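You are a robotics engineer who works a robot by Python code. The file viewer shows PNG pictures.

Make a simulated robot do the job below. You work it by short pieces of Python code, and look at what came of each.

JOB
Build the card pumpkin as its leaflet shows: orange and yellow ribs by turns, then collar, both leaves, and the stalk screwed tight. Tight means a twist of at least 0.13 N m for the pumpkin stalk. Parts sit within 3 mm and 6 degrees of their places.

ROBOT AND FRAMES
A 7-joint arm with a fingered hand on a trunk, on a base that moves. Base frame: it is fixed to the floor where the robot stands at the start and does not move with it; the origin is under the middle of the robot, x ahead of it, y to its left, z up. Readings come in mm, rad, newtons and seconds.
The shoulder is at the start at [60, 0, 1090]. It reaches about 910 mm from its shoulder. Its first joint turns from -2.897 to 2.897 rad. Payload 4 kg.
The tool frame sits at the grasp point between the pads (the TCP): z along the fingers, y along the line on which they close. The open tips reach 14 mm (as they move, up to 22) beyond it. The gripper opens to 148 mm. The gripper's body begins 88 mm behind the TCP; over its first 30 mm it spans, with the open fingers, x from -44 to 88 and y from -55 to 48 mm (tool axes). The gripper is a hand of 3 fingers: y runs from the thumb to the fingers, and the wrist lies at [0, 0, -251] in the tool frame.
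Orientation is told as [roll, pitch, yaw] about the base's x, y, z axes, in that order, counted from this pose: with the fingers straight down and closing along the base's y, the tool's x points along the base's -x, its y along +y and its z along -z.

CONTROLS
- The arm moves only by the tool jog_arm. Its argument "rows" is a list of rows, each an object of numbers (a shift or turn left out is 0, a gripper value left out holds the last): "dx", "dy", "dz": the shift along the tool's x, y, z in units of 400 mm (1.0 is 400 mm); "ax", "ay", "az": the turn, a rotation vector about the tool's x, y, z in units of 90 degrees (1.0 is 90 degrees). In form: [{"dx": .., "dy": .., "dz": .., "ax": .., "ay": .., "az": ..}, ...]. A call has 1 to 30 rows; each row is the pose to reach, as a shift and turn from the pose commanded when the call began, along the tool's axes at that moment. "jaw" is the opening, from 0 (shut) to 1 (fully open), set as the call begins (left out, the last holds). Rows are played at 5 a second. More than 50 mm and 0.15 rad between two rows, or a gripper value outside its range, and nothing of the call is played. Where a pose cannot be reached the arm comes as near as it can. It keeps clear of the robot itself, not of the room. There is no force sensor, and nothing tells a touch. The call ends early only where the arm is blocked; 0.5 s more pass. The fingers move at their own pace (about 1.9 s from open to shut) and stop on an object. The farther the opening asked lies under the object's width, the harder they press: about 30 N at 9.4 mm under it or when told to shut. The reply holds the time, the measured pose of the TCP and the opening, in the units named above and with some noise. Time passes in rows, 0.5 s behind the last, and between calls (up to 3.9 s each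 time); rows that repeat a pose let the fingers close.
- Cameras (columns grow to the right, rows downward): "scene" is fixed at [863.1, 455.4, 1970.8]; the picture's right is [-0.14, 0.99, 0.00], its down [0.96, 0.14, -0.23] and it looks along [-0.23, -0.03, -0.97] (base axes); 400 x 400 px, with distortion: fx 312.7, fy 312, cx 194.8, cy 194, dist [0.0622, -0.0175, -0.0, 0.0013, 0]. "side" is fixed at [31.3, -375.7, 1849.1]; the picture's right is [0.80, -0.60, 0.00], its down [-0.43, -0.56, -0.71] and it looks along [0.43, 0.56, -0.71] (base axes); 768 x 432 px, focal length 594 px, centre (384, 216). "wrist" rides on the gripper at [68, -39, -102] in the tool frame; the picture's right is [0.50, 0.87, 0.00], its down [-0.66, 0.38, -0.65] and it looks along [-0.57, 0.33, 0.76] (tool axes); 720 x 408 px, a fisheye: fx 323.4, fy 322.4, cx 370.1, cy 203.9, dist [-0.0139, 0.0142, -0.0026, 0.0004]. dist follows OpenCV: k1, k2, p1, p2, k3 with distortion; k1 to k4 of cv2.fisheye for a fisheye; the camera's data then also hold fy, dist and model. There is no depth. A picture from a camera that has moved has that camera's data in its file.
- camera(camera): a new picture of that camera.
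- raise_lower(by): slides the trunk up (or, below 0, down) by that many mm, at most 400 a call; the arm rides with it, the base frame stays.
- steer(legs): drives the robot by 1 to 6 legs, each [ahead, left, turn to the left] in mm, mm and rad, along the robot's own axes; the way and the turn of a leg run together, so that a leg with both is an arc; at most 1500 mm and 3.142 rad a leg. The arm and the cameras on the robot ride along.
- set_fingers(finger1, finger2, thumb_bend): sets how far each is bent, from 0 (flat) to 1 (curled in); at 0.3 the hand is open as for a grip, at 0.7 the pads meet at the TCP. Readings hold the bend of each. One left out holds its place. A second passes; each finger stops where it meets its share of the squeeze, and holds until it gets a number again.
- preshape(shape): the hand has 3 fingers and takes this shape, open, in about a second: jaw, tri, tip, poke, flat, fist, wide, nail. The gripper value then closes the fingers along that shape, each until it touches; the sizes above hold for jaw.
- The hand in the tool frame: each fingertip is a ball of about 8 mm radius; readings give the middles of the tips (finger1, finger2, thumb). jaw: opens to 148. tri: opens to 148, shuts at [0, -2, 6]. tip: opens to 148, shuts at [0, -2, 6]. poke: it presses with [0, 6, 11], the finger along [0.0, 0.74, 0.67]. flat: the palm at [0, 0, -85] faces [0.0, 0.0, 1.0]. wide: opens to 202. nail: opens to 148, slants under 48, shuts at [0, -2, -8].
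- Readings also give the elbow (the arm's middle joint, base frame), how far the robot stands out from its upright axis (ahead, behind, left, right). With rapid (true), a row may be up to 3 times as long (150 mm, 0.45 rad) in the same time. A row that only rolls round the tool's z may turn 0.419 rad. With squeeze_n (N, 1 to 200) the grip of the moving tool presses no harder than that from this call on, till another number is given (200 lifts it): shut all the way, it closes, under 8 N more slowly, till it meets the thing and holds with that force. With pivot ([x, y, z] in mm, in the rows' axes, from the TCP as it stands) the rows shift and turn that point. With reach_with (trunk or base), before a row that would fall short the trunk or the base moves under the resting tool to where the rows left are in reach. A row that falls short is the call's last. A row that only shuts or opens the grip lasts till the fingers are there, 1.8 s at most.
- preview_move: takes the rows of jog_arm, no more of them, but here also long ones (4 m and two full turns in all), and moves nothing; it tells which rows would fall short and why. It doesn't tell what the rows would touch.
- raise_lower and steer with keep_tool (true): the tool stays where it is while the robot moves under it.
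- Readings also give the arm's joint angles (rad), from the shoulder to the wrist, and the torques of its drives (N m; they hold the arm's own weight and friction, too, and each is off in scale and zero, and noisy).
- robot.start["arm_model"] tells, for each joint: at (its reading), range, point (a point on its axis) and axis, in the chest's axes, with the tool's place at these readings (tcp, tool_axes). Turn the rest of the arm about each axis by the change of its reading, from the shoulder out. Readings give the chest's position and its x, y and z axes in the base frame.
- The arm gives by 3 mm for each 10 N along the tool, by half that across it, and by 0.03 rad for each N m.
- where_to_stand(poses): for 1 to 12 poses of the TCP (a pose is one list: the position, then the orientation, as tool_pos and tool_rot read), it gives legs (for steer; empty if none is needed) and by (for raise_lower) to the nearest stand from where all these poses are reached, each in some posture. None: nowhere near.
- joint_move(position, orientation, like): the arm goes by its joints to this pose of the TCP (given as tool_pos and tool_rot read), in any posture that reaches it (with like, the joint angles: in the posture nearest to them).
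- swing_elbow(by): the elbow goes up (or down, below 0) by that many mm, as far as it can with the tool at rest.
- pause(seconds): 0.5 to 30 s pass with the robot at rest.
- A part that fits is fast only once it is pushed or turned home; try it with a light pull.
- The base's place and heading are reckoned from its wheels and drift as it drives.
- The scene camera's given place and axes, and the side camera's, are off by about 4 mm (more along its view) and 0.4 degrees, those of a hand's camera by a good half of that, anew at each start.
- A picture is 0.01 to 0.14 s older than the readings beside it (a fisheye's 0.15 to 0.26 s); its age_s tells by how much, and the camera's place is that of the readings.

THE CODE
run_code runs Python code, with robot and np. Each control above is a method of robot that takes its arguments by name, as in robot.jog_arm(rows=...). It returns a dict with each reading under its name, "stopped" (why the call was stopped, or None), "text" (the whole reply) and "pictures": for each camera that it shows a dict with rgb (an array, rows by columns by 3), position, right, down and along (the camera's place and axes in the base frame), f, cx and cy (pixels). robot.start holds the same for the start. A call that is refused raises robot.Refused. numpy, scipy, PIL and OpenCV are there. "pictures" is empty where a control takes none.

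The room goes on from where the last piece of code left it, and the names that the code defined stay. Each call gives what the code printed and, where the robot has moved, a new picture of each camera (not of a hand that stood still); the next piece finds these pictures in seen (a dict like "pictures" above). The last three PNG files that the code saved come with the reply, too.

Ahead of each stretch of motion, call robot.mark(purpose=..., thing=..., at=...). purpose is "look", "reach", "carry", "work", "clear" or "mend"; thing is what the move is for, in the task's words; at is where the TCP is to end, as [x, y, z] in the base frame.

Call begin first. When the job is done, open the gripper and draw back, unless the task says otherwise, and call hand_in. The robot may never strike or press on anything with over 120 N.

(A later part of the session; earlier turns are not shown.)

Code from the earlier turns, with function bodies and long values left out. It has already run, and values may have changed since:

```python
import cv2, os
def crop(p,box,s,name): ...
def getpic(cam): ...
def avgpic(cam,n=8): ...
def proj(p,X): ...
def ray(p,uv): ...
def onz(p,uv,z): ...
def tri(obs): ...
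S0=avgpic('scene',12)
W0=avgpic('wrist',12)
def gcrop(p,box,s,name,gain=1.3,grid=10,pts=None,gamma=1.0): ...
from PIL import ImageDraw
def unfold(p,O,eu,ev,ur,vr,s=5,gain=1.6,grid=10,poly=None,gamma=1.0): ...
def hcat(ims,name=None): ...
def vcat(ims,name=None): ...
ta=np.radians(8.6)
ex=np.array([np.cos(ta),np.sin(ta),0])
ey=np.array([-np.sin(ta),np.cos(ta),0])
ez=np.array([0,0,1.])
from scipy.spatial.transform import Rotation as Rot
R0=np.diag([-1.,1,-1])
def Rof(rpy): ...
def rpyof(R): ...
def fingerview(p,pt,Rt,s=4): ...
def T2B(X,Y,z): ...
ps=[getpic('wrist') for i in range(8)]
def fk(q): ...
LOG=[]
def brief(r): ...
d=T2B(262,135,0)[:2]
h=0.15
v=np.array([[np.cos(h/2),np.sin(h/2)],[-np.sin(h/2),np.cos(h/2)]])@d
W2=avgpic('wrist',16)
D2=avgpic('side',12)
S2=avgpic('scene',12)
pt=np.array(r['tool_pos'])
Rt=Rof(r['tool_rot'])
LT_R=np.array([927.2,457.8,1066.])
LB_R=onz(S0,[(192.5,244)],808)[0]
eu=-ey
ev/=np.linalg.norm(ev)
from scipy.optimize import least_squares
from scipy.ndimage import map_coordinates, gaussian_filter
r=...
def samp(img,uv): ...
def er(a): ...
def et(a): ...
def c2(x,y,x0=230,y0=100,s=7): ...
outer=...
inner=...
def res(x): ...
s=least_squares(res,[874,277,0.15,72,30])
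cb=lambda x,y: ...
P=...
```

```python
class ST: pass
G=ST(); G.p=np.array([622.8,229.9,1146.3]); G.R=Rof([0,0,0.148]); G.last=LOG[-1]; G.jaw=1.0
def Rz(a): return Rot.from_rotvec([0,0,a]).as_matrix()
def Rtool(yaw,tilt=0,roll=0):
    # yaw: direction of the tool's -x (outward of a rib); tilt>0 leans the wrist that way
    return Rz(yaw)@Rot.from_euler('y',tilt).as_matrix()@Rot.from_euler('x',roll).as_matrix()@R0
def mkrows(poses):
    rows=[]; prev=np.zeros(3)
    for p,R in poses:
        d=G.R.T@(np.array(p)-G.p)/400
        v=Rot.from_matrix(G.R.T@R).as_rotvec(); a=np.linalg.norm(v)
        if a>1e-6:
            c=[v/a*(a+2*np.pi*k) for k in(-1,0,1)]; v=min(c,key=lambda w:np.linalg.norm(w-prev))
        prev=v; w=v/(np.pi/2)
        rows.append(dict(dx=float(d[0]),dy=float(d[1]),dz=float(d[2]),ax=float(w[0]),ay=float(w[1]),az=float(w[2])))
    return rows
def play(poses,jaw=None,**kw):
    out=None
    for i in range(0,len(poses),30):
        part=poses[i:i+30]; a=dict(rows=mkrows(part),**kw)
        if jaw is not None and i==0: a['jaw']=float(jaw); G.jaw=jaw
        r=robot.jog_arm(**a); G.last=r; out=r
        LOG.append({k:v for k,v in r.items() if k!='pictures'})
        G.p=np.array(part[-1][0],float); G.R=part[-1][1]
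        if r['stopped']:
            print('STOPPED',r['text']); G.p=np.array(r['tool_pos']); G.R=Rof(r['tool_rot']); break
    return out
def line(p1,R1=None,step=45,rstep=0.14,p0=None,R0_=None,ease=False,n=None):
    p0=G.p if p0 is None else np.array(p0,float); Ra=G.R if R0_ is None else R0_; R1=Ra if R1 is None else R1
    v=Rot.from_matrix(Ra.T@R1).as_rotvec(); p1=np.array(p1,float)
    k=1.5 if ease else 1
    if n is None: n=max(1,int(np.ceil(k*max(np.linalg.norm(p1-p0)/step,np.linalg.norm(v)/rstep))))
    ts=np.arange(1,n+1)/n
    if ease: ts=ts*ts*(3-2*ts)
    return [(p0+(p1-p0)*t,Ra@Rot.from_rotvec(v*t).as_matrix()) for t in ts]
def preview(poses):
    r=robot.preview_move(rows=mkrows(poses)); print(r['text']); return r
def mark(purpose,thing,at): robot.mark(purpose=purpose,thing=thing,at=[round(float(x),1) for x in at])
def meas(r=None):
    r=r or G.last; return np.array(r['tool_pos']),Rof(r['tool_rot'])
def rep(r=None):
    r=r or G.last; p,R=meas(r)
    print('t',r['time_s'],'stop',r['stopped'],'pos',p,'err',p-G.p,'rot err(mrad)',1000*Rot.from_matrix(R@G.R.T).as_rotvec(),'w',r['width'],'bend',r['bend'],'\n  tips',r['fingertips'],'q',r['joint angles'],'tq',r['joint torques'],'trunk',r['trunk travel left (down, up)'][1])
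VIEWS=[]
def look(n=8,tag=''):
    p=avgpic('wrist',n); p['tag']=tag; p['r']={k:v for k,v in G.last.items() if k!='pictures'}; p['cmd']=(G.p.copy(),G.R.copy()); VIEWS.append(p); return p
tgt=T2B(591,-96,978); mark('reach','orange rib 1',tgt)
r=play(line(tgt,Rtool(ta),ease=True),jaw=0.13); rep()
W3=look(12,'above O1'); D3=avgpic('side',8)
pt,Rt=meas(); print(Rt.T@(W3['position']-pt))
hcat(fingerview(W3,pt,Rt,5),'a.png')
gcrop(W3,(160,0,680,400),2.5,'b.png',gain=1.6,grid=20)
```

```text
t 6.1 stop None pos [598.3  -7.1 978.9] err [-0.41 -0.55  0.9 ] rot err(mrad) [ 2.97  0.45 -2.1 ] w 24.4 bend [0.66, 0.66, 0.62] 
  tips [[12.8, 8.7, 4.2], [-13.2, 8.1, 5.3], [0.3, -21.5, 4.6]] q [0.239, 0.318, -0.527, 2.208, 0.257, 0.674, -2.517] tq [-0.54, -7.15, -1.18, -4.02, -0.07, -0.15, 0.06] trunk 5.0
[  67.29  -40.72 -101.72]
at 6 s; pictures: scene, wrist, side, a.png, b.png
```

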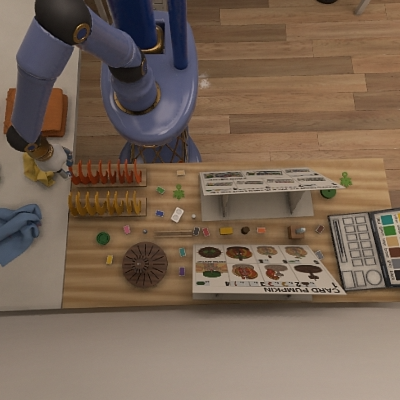

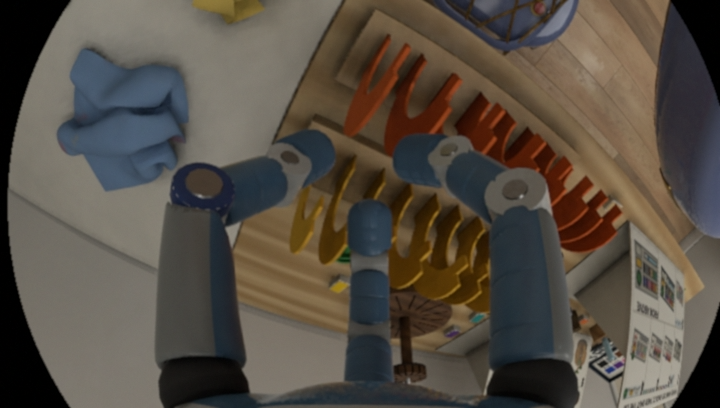

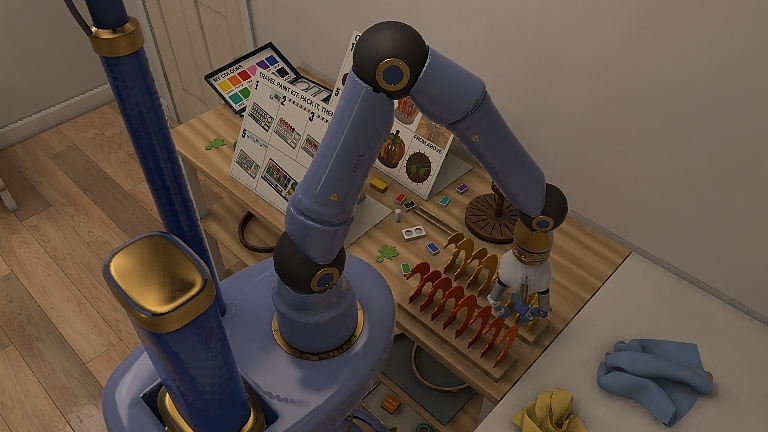

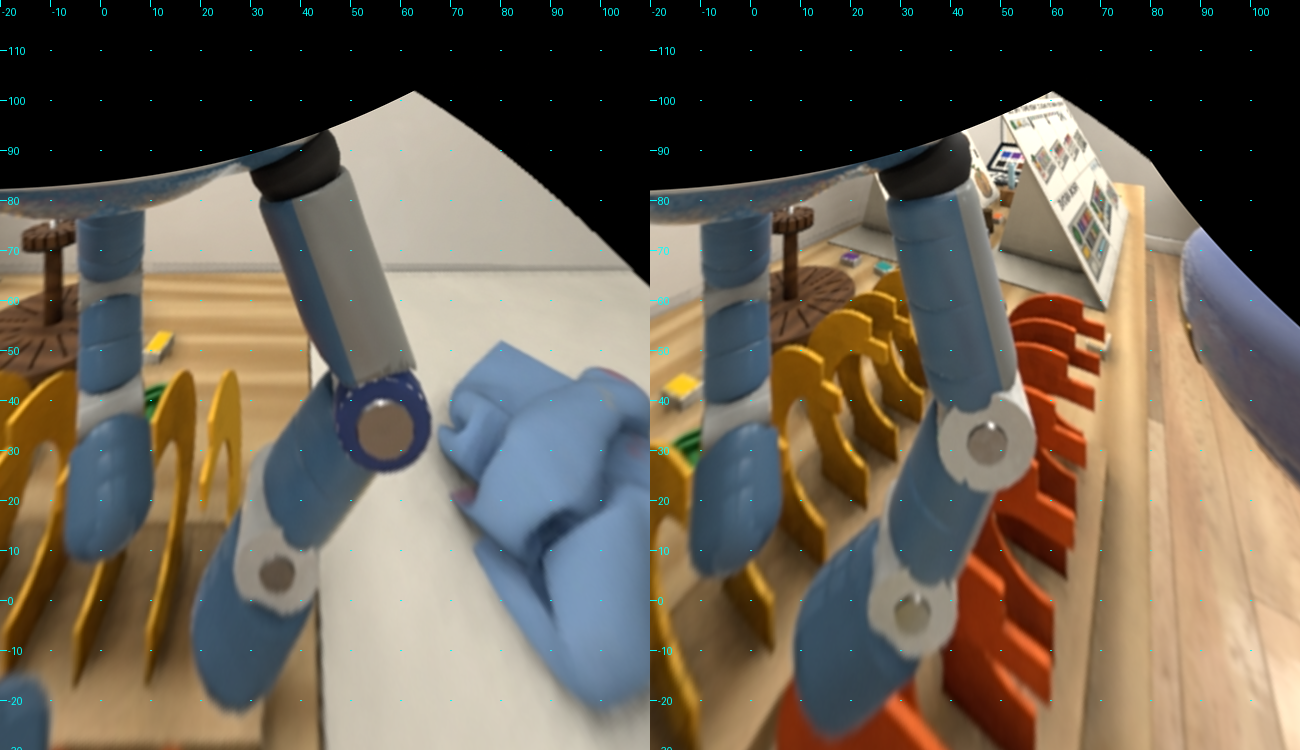

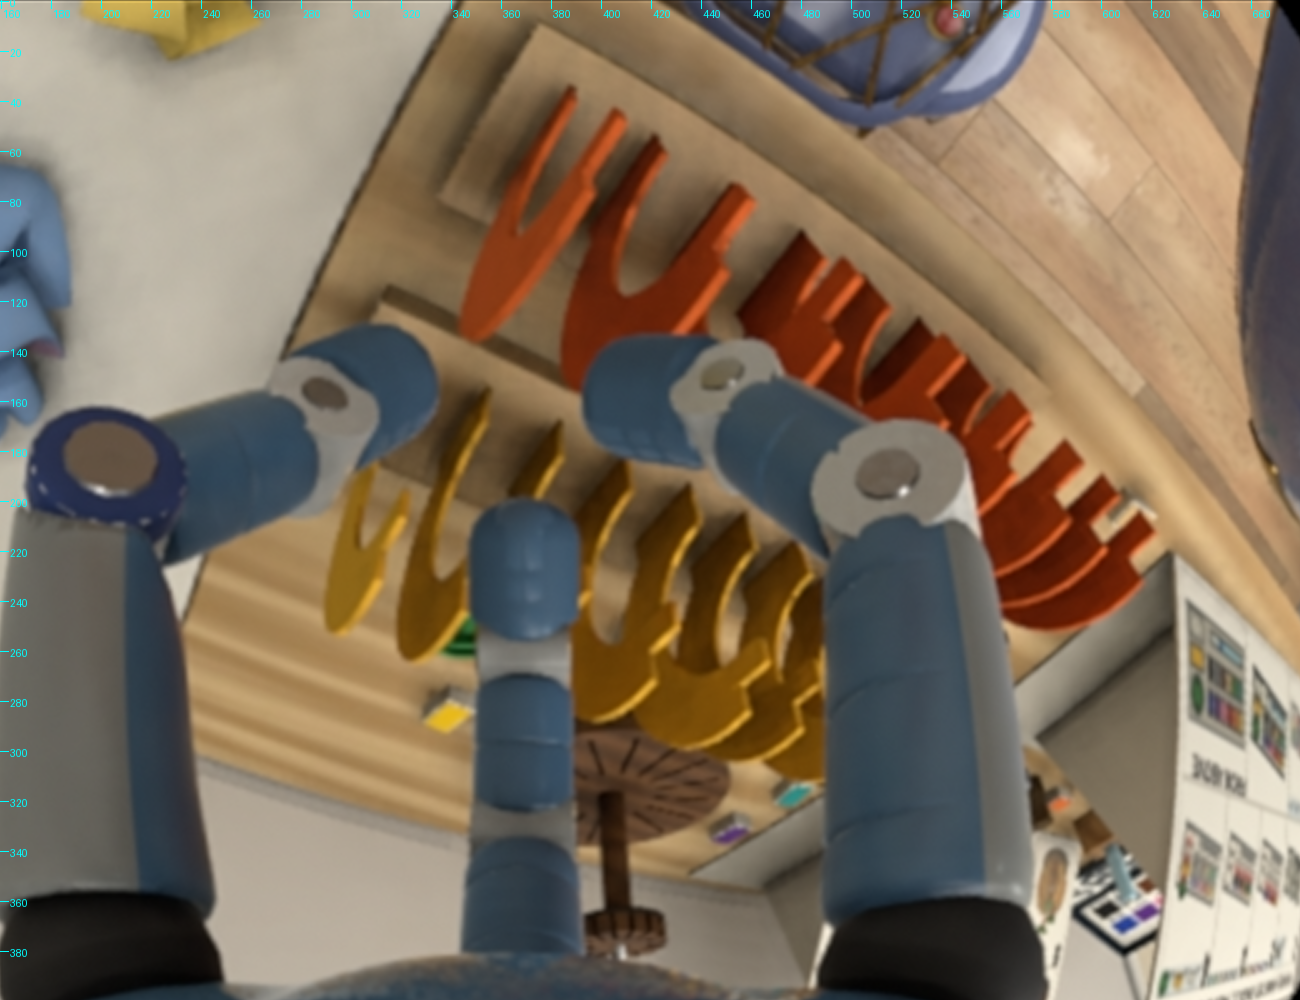

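```python
W3b=look(16,'above O1 rest'); print(W3b['position'],W3['position'],W3b['age_s'],seen['wrist']['position'])
print(np.abs(W3b['f32']-W3['f32']).mean())
pt,Rt=meas()
hcat(fingerview(W3b,pt,Rt,5),'a.png')
gcrop(W3b,(320,10,480,170),7,'b.png',gain=1.6,grid=10)
gcrop(W3b,(430,70,640,270),6,'c.png',gain=2,grid=10,gamma=.8)
```

```text
[ 537.8  -57.6 1080.5] [ 537.8  -57.6 1080.5] 0.242 [ 537.8  -57.6 1080.5]
1.027604
at 6 s; pictures: a.png, b.png, c.png
```

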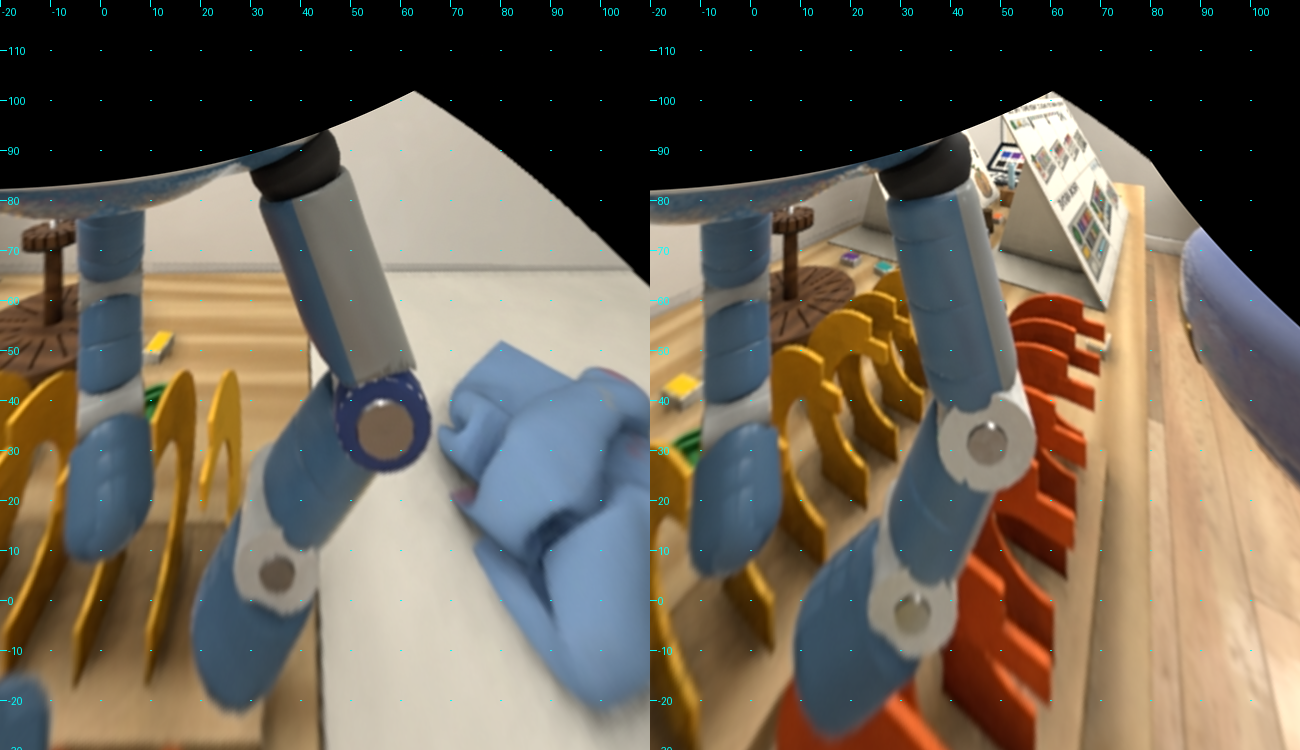

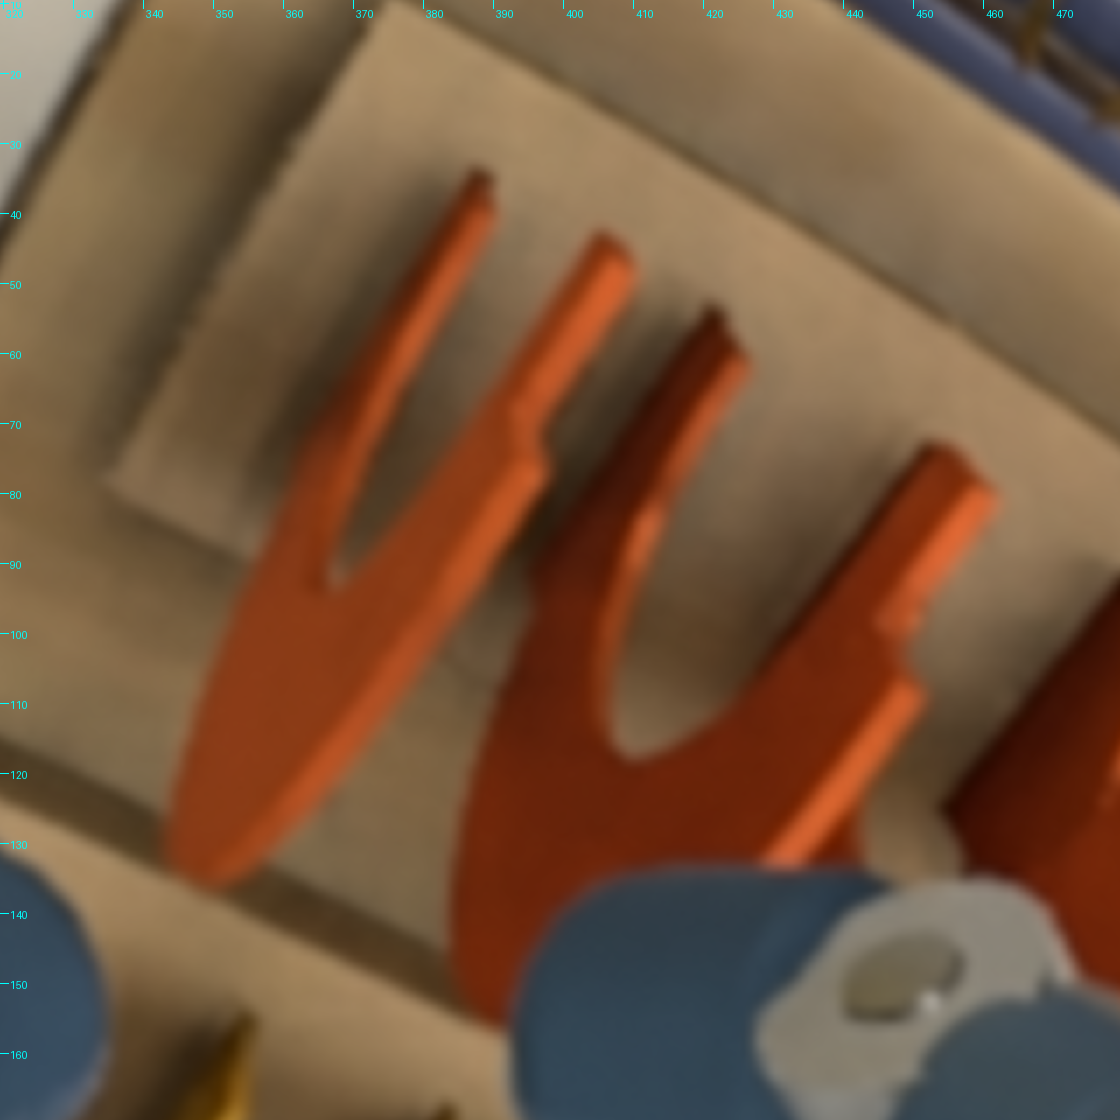

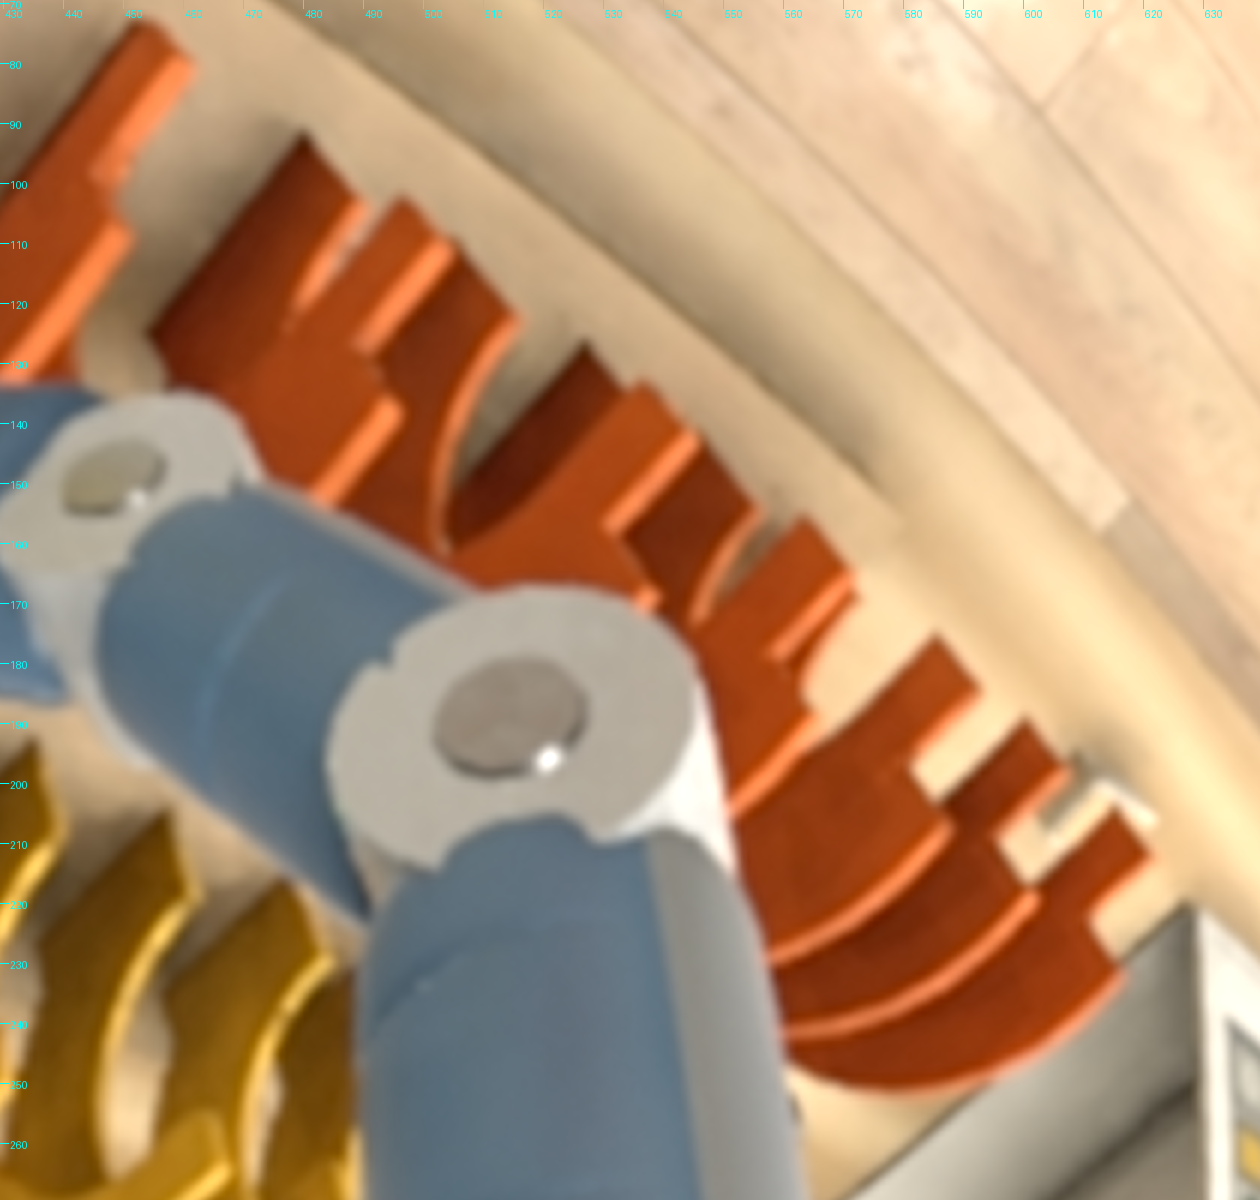

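```python
cB=lambda x,y:c2(x,y,320,10,7); cC=lambda x,y:c2(x,y,430,70,6)
# corners on the camera-side (-Y) face
obsW3={0:dict(f0=cB(472,168),tb=cB(598,230),st=cB(516,461)),
 1:dict(f0=cB(708,304),f1=cB(735,352),tb=cB(927,440),tt=cB(977,482),sb=cB(880,620),st=cB(903,682),o0=cB(530,577)),
 2:dict(tb=cC(401,197),tt=cC(443,239),sb=cC(354,342),st=cC(388,398)),
 3:dict(f0=cC(302,129),f1=cC(358,198),o0=cC(146,333),tb=cC(641,379),tt=cC(690,429),sb=cC(604,521),st=cC(647,586)),
 4:dict(f1=cC(512,312),tb=cC(803,516),tt=cC(849,570),sb=cC(769,652),st=cC(810,711)),
 5:dict(f0=cC(585,340),tb=cC(937,633),tt=cC(976,688),sb=cC(906,760),st=cC(945,820)),
 6:dict(f1=cC(757,508),tb=cC(1026,718),tt=cC(1063,770),sb=cC(994,836),st=cC(1032,893)),
 7:dict(tb=cC(1115,805),tt=cC(1151,853),sb=cC(1087,917),st=cC(1122,972))}
names=['f1','o0','tb','tt','sb','st']
sh0=dict(f0=(0,0),f1=(0,24),o0=(40,0),tb=(-13,92),tt=(-13,104),sb=(3,104),st=(3,115))
def rp(x,i,n):
    X0,Y0,z0,a,pitch=x[:5]; lean=x[5+i]
    u,h=(0,0) if n=='f0' else x[13+2*names.index(n):15+2*names.index(n)]
    e1=er(a); e2=et(a)
    return X0*ex+Y0*ey+z0*ez+i*pitch*e2+u*e1+h*ez+(h+5)*lean*e2
def res(x):
    o=[]
    for i,D in obsW3.items():
        for n,uv in D.items(): o+=list(proj(W3b,rp(x,i,n))[0]-uv)
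    o+=list(x[5:13]*20); o+=[(x[4]-32)*20,x[13]*3,x[16]*3,(x[17]-x[19])*3,(x[21]-x[23])*3,(x[20]-x[22])*3]
    return o
x0=[563,-100,816,ta,32]+[0]*8+[v for n in names for v in sh0[n]]
s=least_squares(res,x0); x=s.x; print(x[:3],np.degrees(x[3]),x[4],'lean',np.degrees(x[5:13]),np.std(s.fun)); print({n:x[13+2*k:15+2*k] for k,n in enumerate(names)})
XR=x.copy()
ims=[]
for i in (0,1):
    O=rp(x,i,'f0'); ims.append(unfold(W3b,O+5*x[5+i]*ey*0,er(x[3]),ez+x[5+i]*et(x[3]),(-25,70),(-10,130),6,gain=1.8))
hcat(ims,'a.png')
```

```text
[ 558.18 -101.17  817.06] 8.94294359717921 31.999959063519395 lean [-1.46 -1.53 -1.4   1.69  1.6   1.75 -1.29 -1.37] 0.3794064638787357
{'f1': array([ 0.02, 24.23]), 'o0': array([40.83,  0.02]), 'tb': array([-13.16,  94.38]), 'tt': array([-13.34, 105.55]), 'sb': array([ -0.  , 105.55]), 'st': array([  0.13, 116.71])}
at 6 s; pictures: a.png
```

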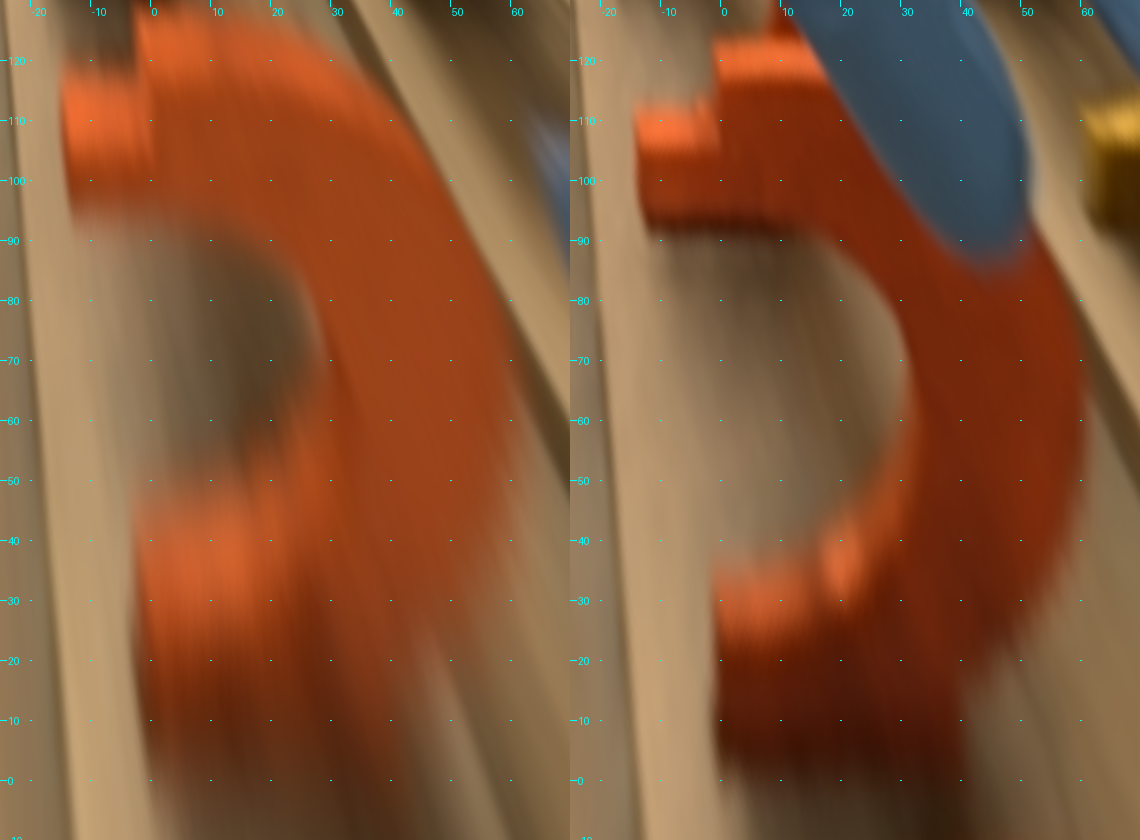

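```python
pa=np.radians(40.89)
CM_t=np.array([67.55,-39.0,-102.0]); hdir=np.array([-np.sqrt(3)/2,.5,0])
CM_R=np.array([[.5,np.sqrt(3)/2,0], hdir*np.cos(pa)-np.array([0,0,np.sin(pa)]), hdir*np.sin(pa)+np.array([0,0,np.cos(pa)])]).T  # columns right, down, along in tool
def camR(p):
    M=np.array([p['right'],p['down'],p['along']]).T; U,_,Vt=np.linalg.svd(M); return U@Vt
def toolof(p):
    R=camR(p)@CM_R.T; return p['position']-R@CM_t,R
pt,Rt=toolof(W3b); print(pt,meas()[0],G.p,1000*Rot.from_matrix(Rt@G.R.T).as_rotvec())
mid=rp(XR,0,'f0')+27*er(XR[3])+104*ez+(1.5+104*XR[5])*et(XR[3])
goal=mid+4.5*ey+5.5*ez
tgt=G.p+(goal-pt)+18*ez; print(goal,tgt)
mark('reach','orange rib 1',goal)
P=line(tgt,Rtool(ta),n=3,ease=True); r=play(P+P[-1:]); rep()
W4=look(16,'pre O1'); pt,Rt=toolof(W4); print(pt,pt-G.p,1000*Rot.from_matrix(Rt@G.R.T).as_rotvec())
hcat(fingerview(W4,pt,Rt,5),'a.png')
gcrop(W4,(290,10,490,230),5,'b.png',gain=1.6,grid=10)
```

```text
[598.65  -9.07 978.37] [598.3  -7.1 978.9] [598.71  -6.55 978.  ] [ 0.37  2.42 -2.83]
[593.23  -9.19 926.56] [593.29  -6.66 944.19]
t 7.1 stop None pos [593.8  -7.6 944.1] err [ 0.51 -0.94 -0.09] rot err(mrad) [ 1.98  0.3  -2.1 ] w 18.8 bend [0.65, 0.65, 0.65] 
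  tips [[15.0, 9.0, 5.8], [-14.8, 9.6, 6.5], [-0.1, -16.9, 5.9]] q [0.295, 0.389, -0.473, 2.246, 0.326, 0.569, -2.587] tq [-0.11, -7.69, -1.13, -3.55, -0.03, -0.14, 0.1] trunk 5.0
[592.44  -7.38 943.21] [-0.85 -0.72 -0.97] [-0.52  2.64 -3.19]
at 7 s; pictures: scene, wrist, side, a.png, b.png
```

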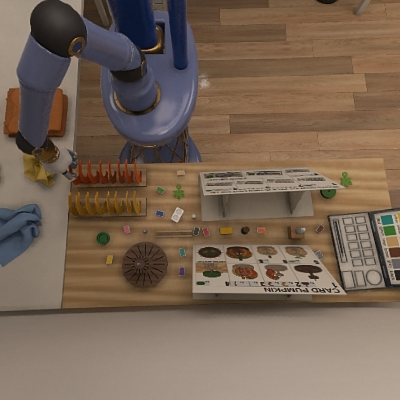

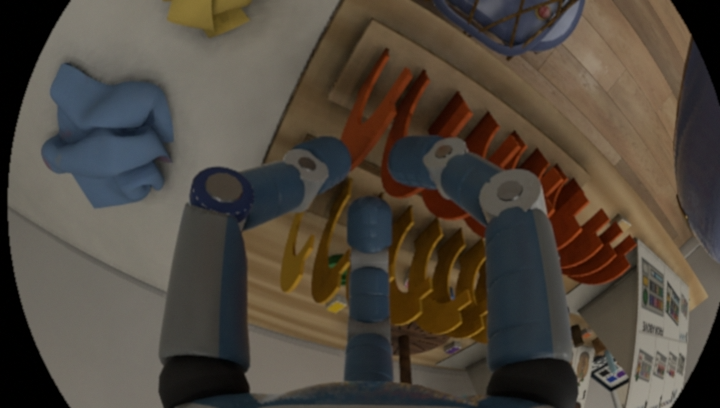

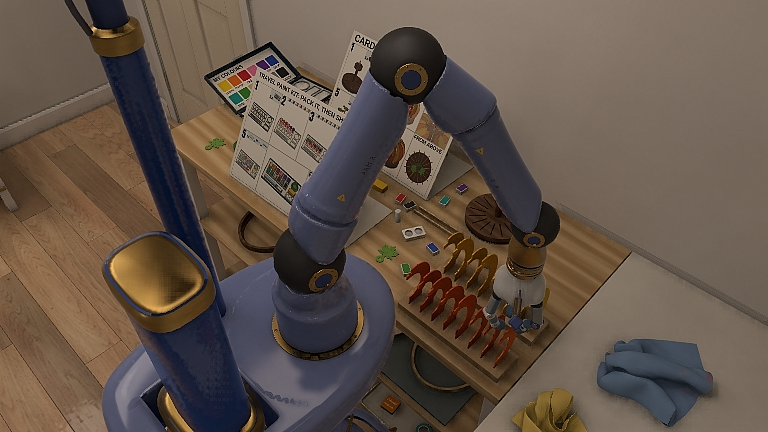

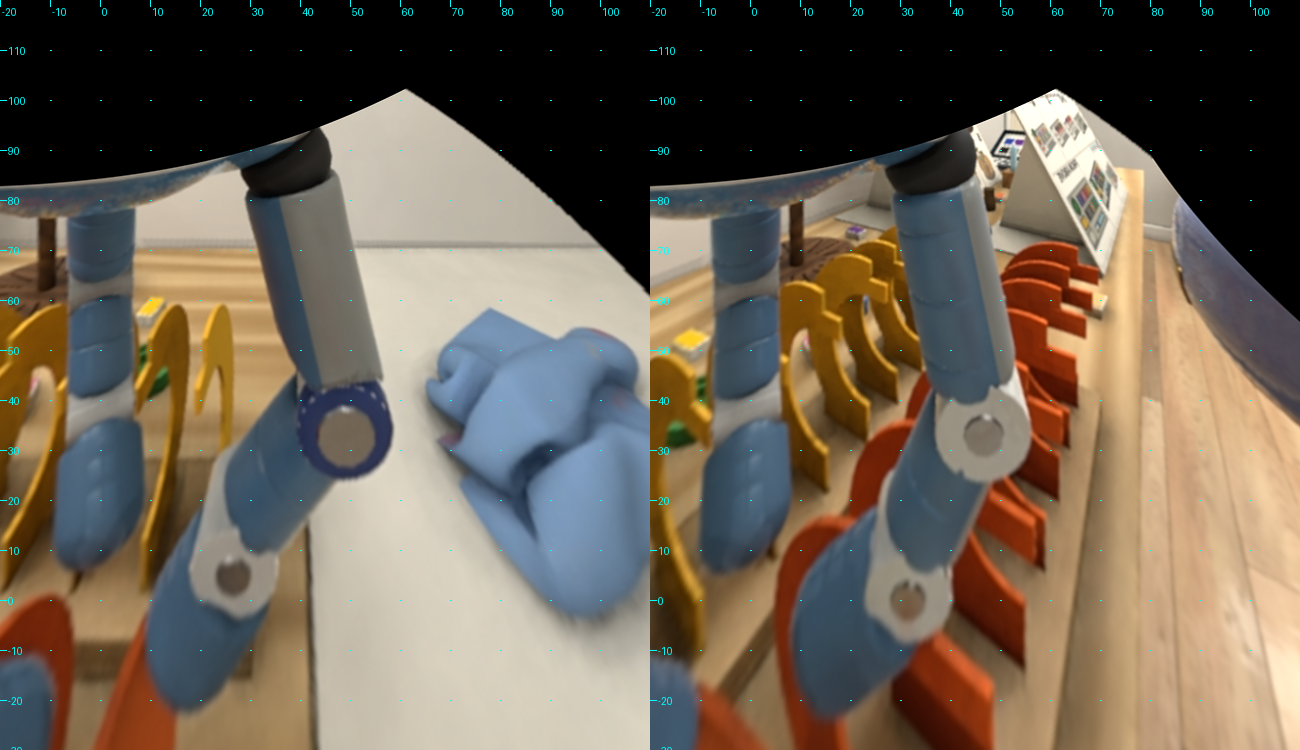

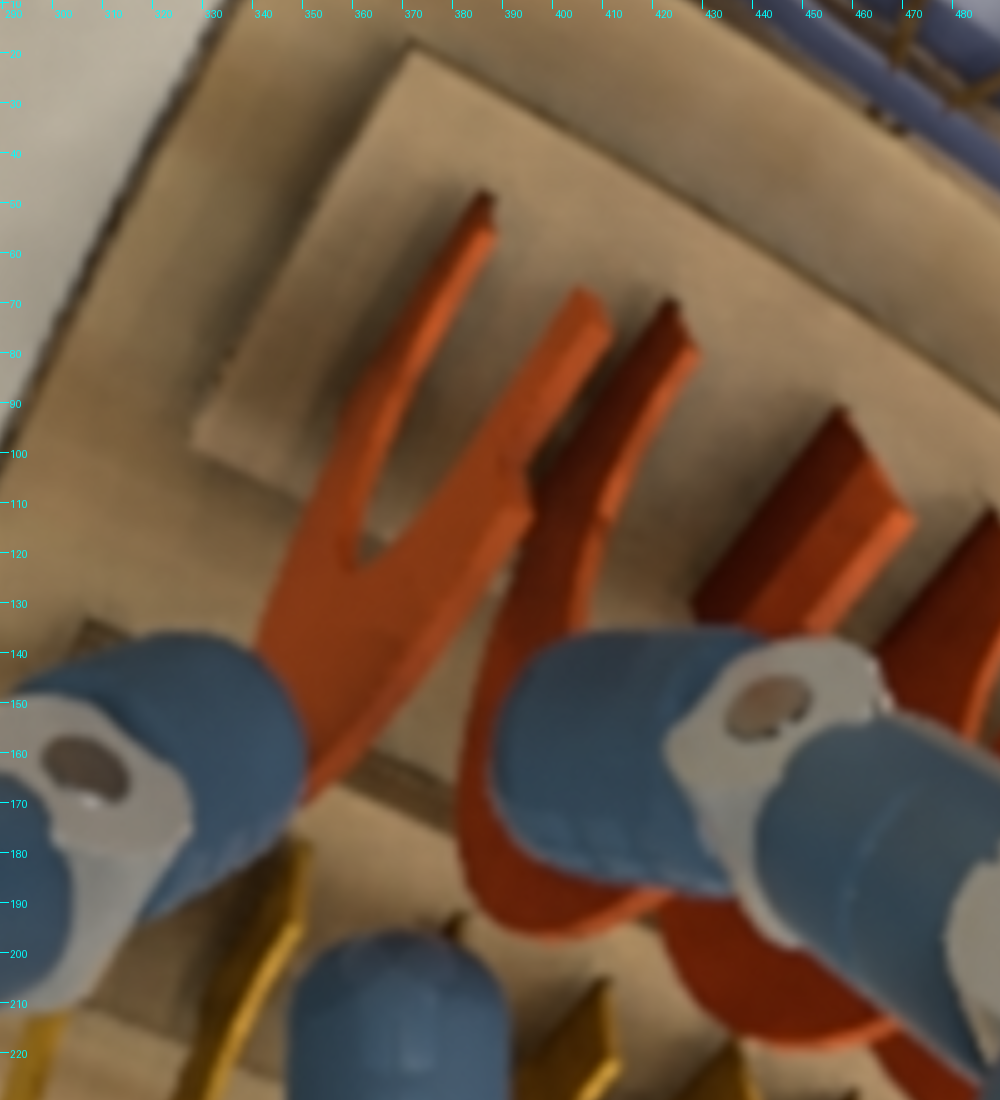

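```python
lib=r'''
from scipy.interpolate import CubicSpline
from scipy.ndimage import gaussian_filter1d, spline_filter
KF=np.array([-0.0139,0.0142,-0.0026,0.0004])
def projc(Xc):
    x,y,z=Xc[...,0],Xc[...,1],Xc[...,2]; r=np.hypot(x,y); th=np.arctan2(r,z); t2=th*th
    s=th*(1+t2*(KF[0]+t2*(KF[1]+t2*(KF[2]+t2*KF[3]))))/np.maximum(r,1e-9)
    return np.stack([370.1+323.4*x*s,203.9+322.4*y*s],-1)
def rv(v): return Rot.from_rotvec(v).as_matrix()
HE=np.zeros(6)   # hand-eye correction in camera axes: shift (mm), turn (rad)
def campose(p,he=None,dv=None):
    he=HE if he is None else he
    if 'Rc' not in p: p['Rc']=camR(p)
    R=p['Rc']; t=p['position']+R@he[:3]; R=R@rv(he[3:])
    if dv is not None: t=t+dv[:3]; R=rv(dv[3:])@R
    return t,R
def pw(cam,X): return projc((X-cam[0])@cam[1])
def asview(p,cam):
    q=dict(p); q['position']=cam[0]; q['right'],q['down'],q['along']=cam[1].T; return q
# ---- rib shape: u outward from the foot's inner edge, h up from the slot's mouth
AO=np.radians([-49,-35,-20,0,20,40,55,70,80,90]); AI=np.radians([-90,-60,-30,0,30,60,90]); HC=61.
SH=dict(t=3.0,ut=-13.3,htt=105.5,fw=40.8,fd=0.0,ro=np.array([62.3,62.2,61.5,60.5,60.5,60.7,59.5,57.8,56.5,55.7]),ri=np.array([36.8,35.5,33.5,32,33,33.3,32.5]))
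def ribline(S,dens=1.0):
    so=CubicSpline(AO,S['ro']); si=CubicSpline(AI,S['ri'])
    a0=-np.arccos(min(.99,S['fw']/float(so(AO[0]))))
    ao=np.linspace(a0,np.pi/2,int(100*dens)); ai=np.linspace(np.pi/2,-np.pi/2,int(80*dens))
    O=np.c_[so(ao)*np.cos(ao),HC+so(ao)*np.sin(ao)]; I=np.c_[si(ai)*np.cos(ai),HC+si(ai)*np.sin(ai)]
    def L(a,b,n): return np.array(a)+np.outer(np.linspace(0,1,int(n*dens)),np.array(b)-np.array(a))
    hb=I[0,1]; d=-S['fd']
    return [('out',O),('step',L(O[-1],(0,S['htt']),10)),('ttop',L((0,S['htt']),(S['ut'],S['htt']),12)),('tip',L((S['ut'],S['htt']),(S['ut'],hb),10)),
            ('tbot',L((S['ut'],hb),I[0],12)),('in',I),('fin',L(I[-1],(0,d),20)),('fbot',L((0,d),(S['fw'],d),36)),('fout',L((S['fw'],d),(S['fw'],O[0,1]),14))]
def ribpts(S):
    P=[];T=[];N=[];E=[]
    for n,C in ribline(S):
        t=np.gradient(C,axis=0); t/=np.linalg.norm(t,axis=1,keepdims=True)+1e-9
        e=np.minimum(np.arange(len(C)),np.arange(len(C))[::-1])
        P.append(C);T.append(t);N+=[n]*len(C);E.append(e)
    return np.vstack(P),np.vstack(T),np.array(N),np.concatenate(E)
def ribX(pose,P,side,t):
    o,R=pose; return o+P[:,:1]*R[:,0]+(side*t/2*np.ones(len(P)))[:,None]*R[:,1]+P[:,1:2]*R[:,2]
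def ribmask(cam,pose,S,ss=2,im=None,val=255):
    P=ribpts(S)[0]; a=pw(cam,ribX(pose,P,1,S['t'])); b=pw(cam,ribX(pose,P,-1,S['t']))
    if im is None: im=np.zeros((408*ss,720*ss),np.uint8)
    f=lambda q:np.round(((q+.5)*ss-.5)*16).astype(np.int32)
    a=f(a);b=f(b); cv2.fillPoly(im,[a],val,shift=4); cv2.fillPoly(im,[b],val,shift=4)
    for i in range(0,len(a)-1): cv2.fillConvexPoly(im,np.array([a[i],a[i+1],b[i+1],b[i]]),val,shift=4)
    return im
def feat(p,kind):
    k='F'+kind
    if k not in p:
        I=p['f32'].astype(float); R,Gc,B=I[...,0],I[...,1],I[...,2]
        if kind=='o': F=R-1.3*Gc
        elif kind=='y': F=Gc-1.4*B
        elif kind=='l': F=(R+Gc+B)/3
        elif kind=='g': F=Gc-0.82*R
        elif kind=='f':
            Is=gaussian_filter(I,(.7,.7,0)); F=cv2.dilate((Is[...,2]>0.84*Is[...,0]).astype(np.uint8),np.ones((3,3),np.uint8)).astype(float)
        p[k]=F; p[k+'s']=spline_filter(F,3)
    return p[k]
def sm(p,kind,uv):
    feat(p,kind)
    if kind=='f': return map_coordinates(p['Ff'],[uv[...,1],uv[...,0]],order=0,mode='constant',cval=1)
    return map_coordinates(p['F'+kind+'s'],[uv[...,1],uv[...,0]],order=3,mode='nearest',prefilter=False)
def mk(im,uv,ss=2): return map_coordinates(im,[(uv[...,1]+.5)*ss-.5,(uv[...,0]+.5)*ss-.5],order=0,mode='constant',cval=255)
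def edgesearch(p,kind,uv,n,L,sign=-1,thr=2.0):
    s=np.arange(-L-3,L+3.01,.25); Q=uv[:,None]+s[None,:,None]*n[:,None]
    tn=np.c_[-n[:,1],n[:,0]][:,None]
    f=(sm(p,kind,Q)*2+sm(p,kind,Q+.7*tn)+sm(p,kind,Q-.7*tn))/4
    g=gaussian_filter1d(f,1.6,axis=1,order=1)*4
    g=np.abs(g) if sign==0 else g*sign
    pk=np.zeros_like(g,bool); pk[:,1:-1]=(g[:,1:-1]>=g[:,:-2])&(g[:,1:-1]>g[:,2:]); pk&=(np.abs(s)<=L)[None]
    sc=np.where(pk,g*np.exp(-.5*(s/(L*.8))**2)[None],-1); j=np.clip(sc.argmax(1),1,len(s)-2); i=np.arange(len(uv))
    a,b,c=g[i,j-1],g[i,j],g[i,j+1]; d=s[j]+.25*np.clip(.5*(a-c)/np.minimum(a-2*b+c,-1e-9),-1,1)
    ok=(sc.max(1)>0)&(b>thr); fin=f[i,np.clip(j-7,0,len(s)-1)]; fout=f[i,np.clip(j+9,0,len(s)-1)]
    return d,ok,b,fin,fout
def thin(uv,ok,dmin=1.3):
    last=None; k=ok.copy()
    for i in np.nonzero(ok)[0]:
        if last is not None and np.linalg.norm(uv[i]-uv[last])<dmin: k[i]=False
        else: last=i
    return k
def ribmeas(p,cam,pose,S,kind,L=3,block=None,skip=()):
    P,T,N,E=ribpts(S); o,R=pose; C=R.T@(cam[0]-o); near=np.sign(C[1])
    nu=np.c_[T[:,1],-T[:,0]]; vis=((C[[0,2]]-P)*nu).sum(1)>0; side=np.where(vis,-near,near)
    uv=pw(cam,ribX(pose,P,side,S['t'])); tg=pw(cam,ribX(pose,P+.2*T,side,S['t']))-uv; tg/=np.linalg.norm(tg,axis=1,keepdims=True)+1e-12
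    n=np.c_[tg[:,1],-tg[:,0]]; w=pw(cam,ribX(pose,P+.2*nu,side,S['t']))-uv; n*=np.sign((n*w).sum(1))[:,None]
    M=ribmask(cam,pose,S)
    ok=(E>0)&~np.isin(N,skip)&(mk(M,uv+1.2*n)==0)&(mk(M,uv+3*n)==0)
    for sg in(-1,1): ok&=mk(M,uv-1.0*n+sg*1.3*tg)>0
    if block is not None: ok&=(mk(block,uv+2.5*n)==0)&(mk(block,uv)==0)&(mk(block,uv-1.5*n)==0)
    ok=thin(uv,ok); d,g,b,fin,fout=edgesearch(p,kind,uv,n,L,-1,2.0); m=uv+d[:,None]*n
    ok&=g&(fout<0.45*fin+2)&(fin>8)
    for k in(-2,0,2,3.5): ok&=sm(p,'f',m+k*n)<.5
    return dict(i=np.nonzero(ok)[0],side=side[ok],m=m[ok],n=n[ok],d=d[ok],name=N[ok])
def ribres(cam,pose,S,M,P=None):
    P=ribpts(S)[0] if P is None else P
    return ((pw(cam,ribX(pose,P[M['i']],M['side'],S['t']))-M['m'])*M['n']).sum(1)
def overlay(p,box,s,name,lines=(),pts=(),gain=1.7,gamma=.9):
    im=gcrop(p,box,s,None,gain=gain,gamma=gamma,grid=20); d=ImageDraw.Draw(im); f=lambda q:[((u-int(box[0])+.5)*s,(v-int(box[1])+.5)*s) for u,v in q]
    for q,c in lines: d.line(f(q),fill=c)
    for q,c in pts:
        for X,Y in f(q): d.ellipse([X-1,Y-1,X+1,Y+1],fill=c)
    if name: im.save(name)
    return im
def riblines(cam,pose,S,c=(0,255,255)):
    P=ribpts(S)[0]; return [(pw(cam,ribX(pose,P,s,S['t'])),c) for s in(1,-1)]
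def mkpose(o,yaw,lean=0,pitch=0): return (np.array(o,float),Rz(yaw)@rv([-lean,0,0])@rv([0,pitch,0]))
'''
open('lib1.py','w').write(lib); exec(lib)
def rackpose(x,i): return mkpose(rp(x,i,'f0')+1.5*et(x[3]),x[3],x[5+i])
ims=[]
for V,box in((W3b,(330,20,470,160)),(W4,(320,35,460,185))):
    cam=campose(V); L=[];Pp=[]
    for i in(0,1):
        pose=rackpose(XR,i); M=ribmeas(V,cam,pose,SH,'o',4); L+=riblines(cam,pose,SH); Pp.append((M['m'],(0,255,0))); print(len(M['d']),M['d'].mean(),M['d'].std())
    ims.append(overlay(V,box,5,None,L,Pp))
hcat(ims,'a.png')
```

```text
184 -0.3508632308906229 0.5186057946031813
169 -0.1801439414155783 0.7538767330557643
167 -0.5167392976752179 2.329048330013327
141 -1.0409994197353627 1.8929200403829738
at 7 s; pictures: a.png
```

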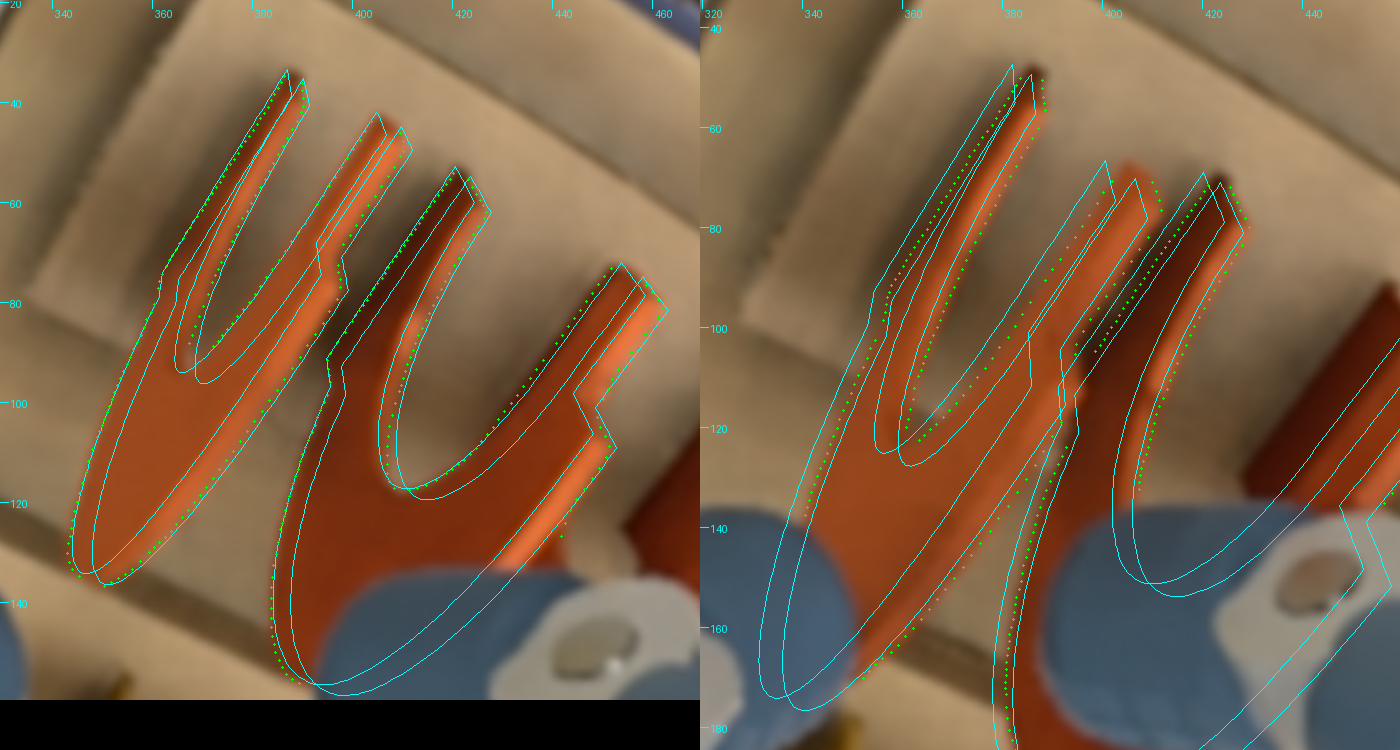

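```python
lib=r'''
def shvec(S): return np.r_[S['t'],S['ut'],S['htt'],S['fw'],S['fd'],S['ro'],S['ri']]
def shdict(v): return dict(t=v[0],ut=v[1],htt=v[2],fw=v[3],fd=v[4],ro=np.array(v[5:15]),ri=np.array(v[15:22]))
def rpose(RK,k):
    c,i=k; r=RK[c]; a=r['a']; j=r['j'][i]   # j: du, dn, lean, pitch
    o=np.array([r['o'][0],r['o'][1],RK['z']])+(32*i+j[1]+5*j[2])*et(a)+j[0]*er(a)
    return mkpose(o,a,j[2],j[3])
def rackmeas(V,cam,RK,S,keys,L,present=None):
    present=present or keys
    poses={k:rpose(RK,k) for k in present}; ms={k:ribmask(cam,poses[k],S) for k in present}
    dist={k:(0 if k[0]=='o' else 1)*(1 if (cam[0]@ex)<680 else -1)*1000+abs((cam[0]-poses[k][0])@poses[k][1][:,1]) for k in present}
    out={}
    for k in keys:
        B=np.zeros_like(ms[k])
        for j in present:
            if j!=k and(dist[j]<dist[k] or j[0]==k[0] or k[0]=='y'): B|=ms[j]
        out[k]=ribmeas(V,cam,poses[k],S,k[0],L,block=B)
    return out
'''
open('lib2.py','w').write(lib); exec(lib)
RK=dict(z=817.,o=dict(o=(rp(XR,0,'f0')+3*ey)[:2],a=np.radians(8.7),j=np.array([[0,0,l,0] for l in XR[5:13]])),y=dict(o=T2B(675,-98.5,0)[:2],a=np.radians(8.7),j=np.zeros((8,4))))
RK['y']['j'][:,2]=np.radians([-1.5,-1.5,-1.5,-1.5,1.5,-1.5,1.5,-1.5])
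VS=[W0,W2,W3b,W4]; DV=np.zeros((4,6)); DV[0,:3]=-4*ex+1*ey; DV[2,:3]=1.5*ey
keys=[(c,i) for c in'oy' for i in range(8)]
def show(k,box,s):
    V=VS[k]; cam=campose(V,dv=DV[k]); M=rackmeas(V,cam,RK,SH,keys,3); L=[];Pp=[]
    for kk in keys: L+=riblines(cam,rpose(RK,kk),SH)[1:]; Pp.append((M[kk]['m'],(0,255,0)))
    return overlay(V,box,s,None,L,Pp)
show(0,(250,140,465,310),5).save('a.png'); show(1,(150,0,400,110),5).save('b.png'); show(2,(280,20,630,320),3.5).save('c.png')
```

```text
at 7 s; pictures: a.png, b.png, c.png
```

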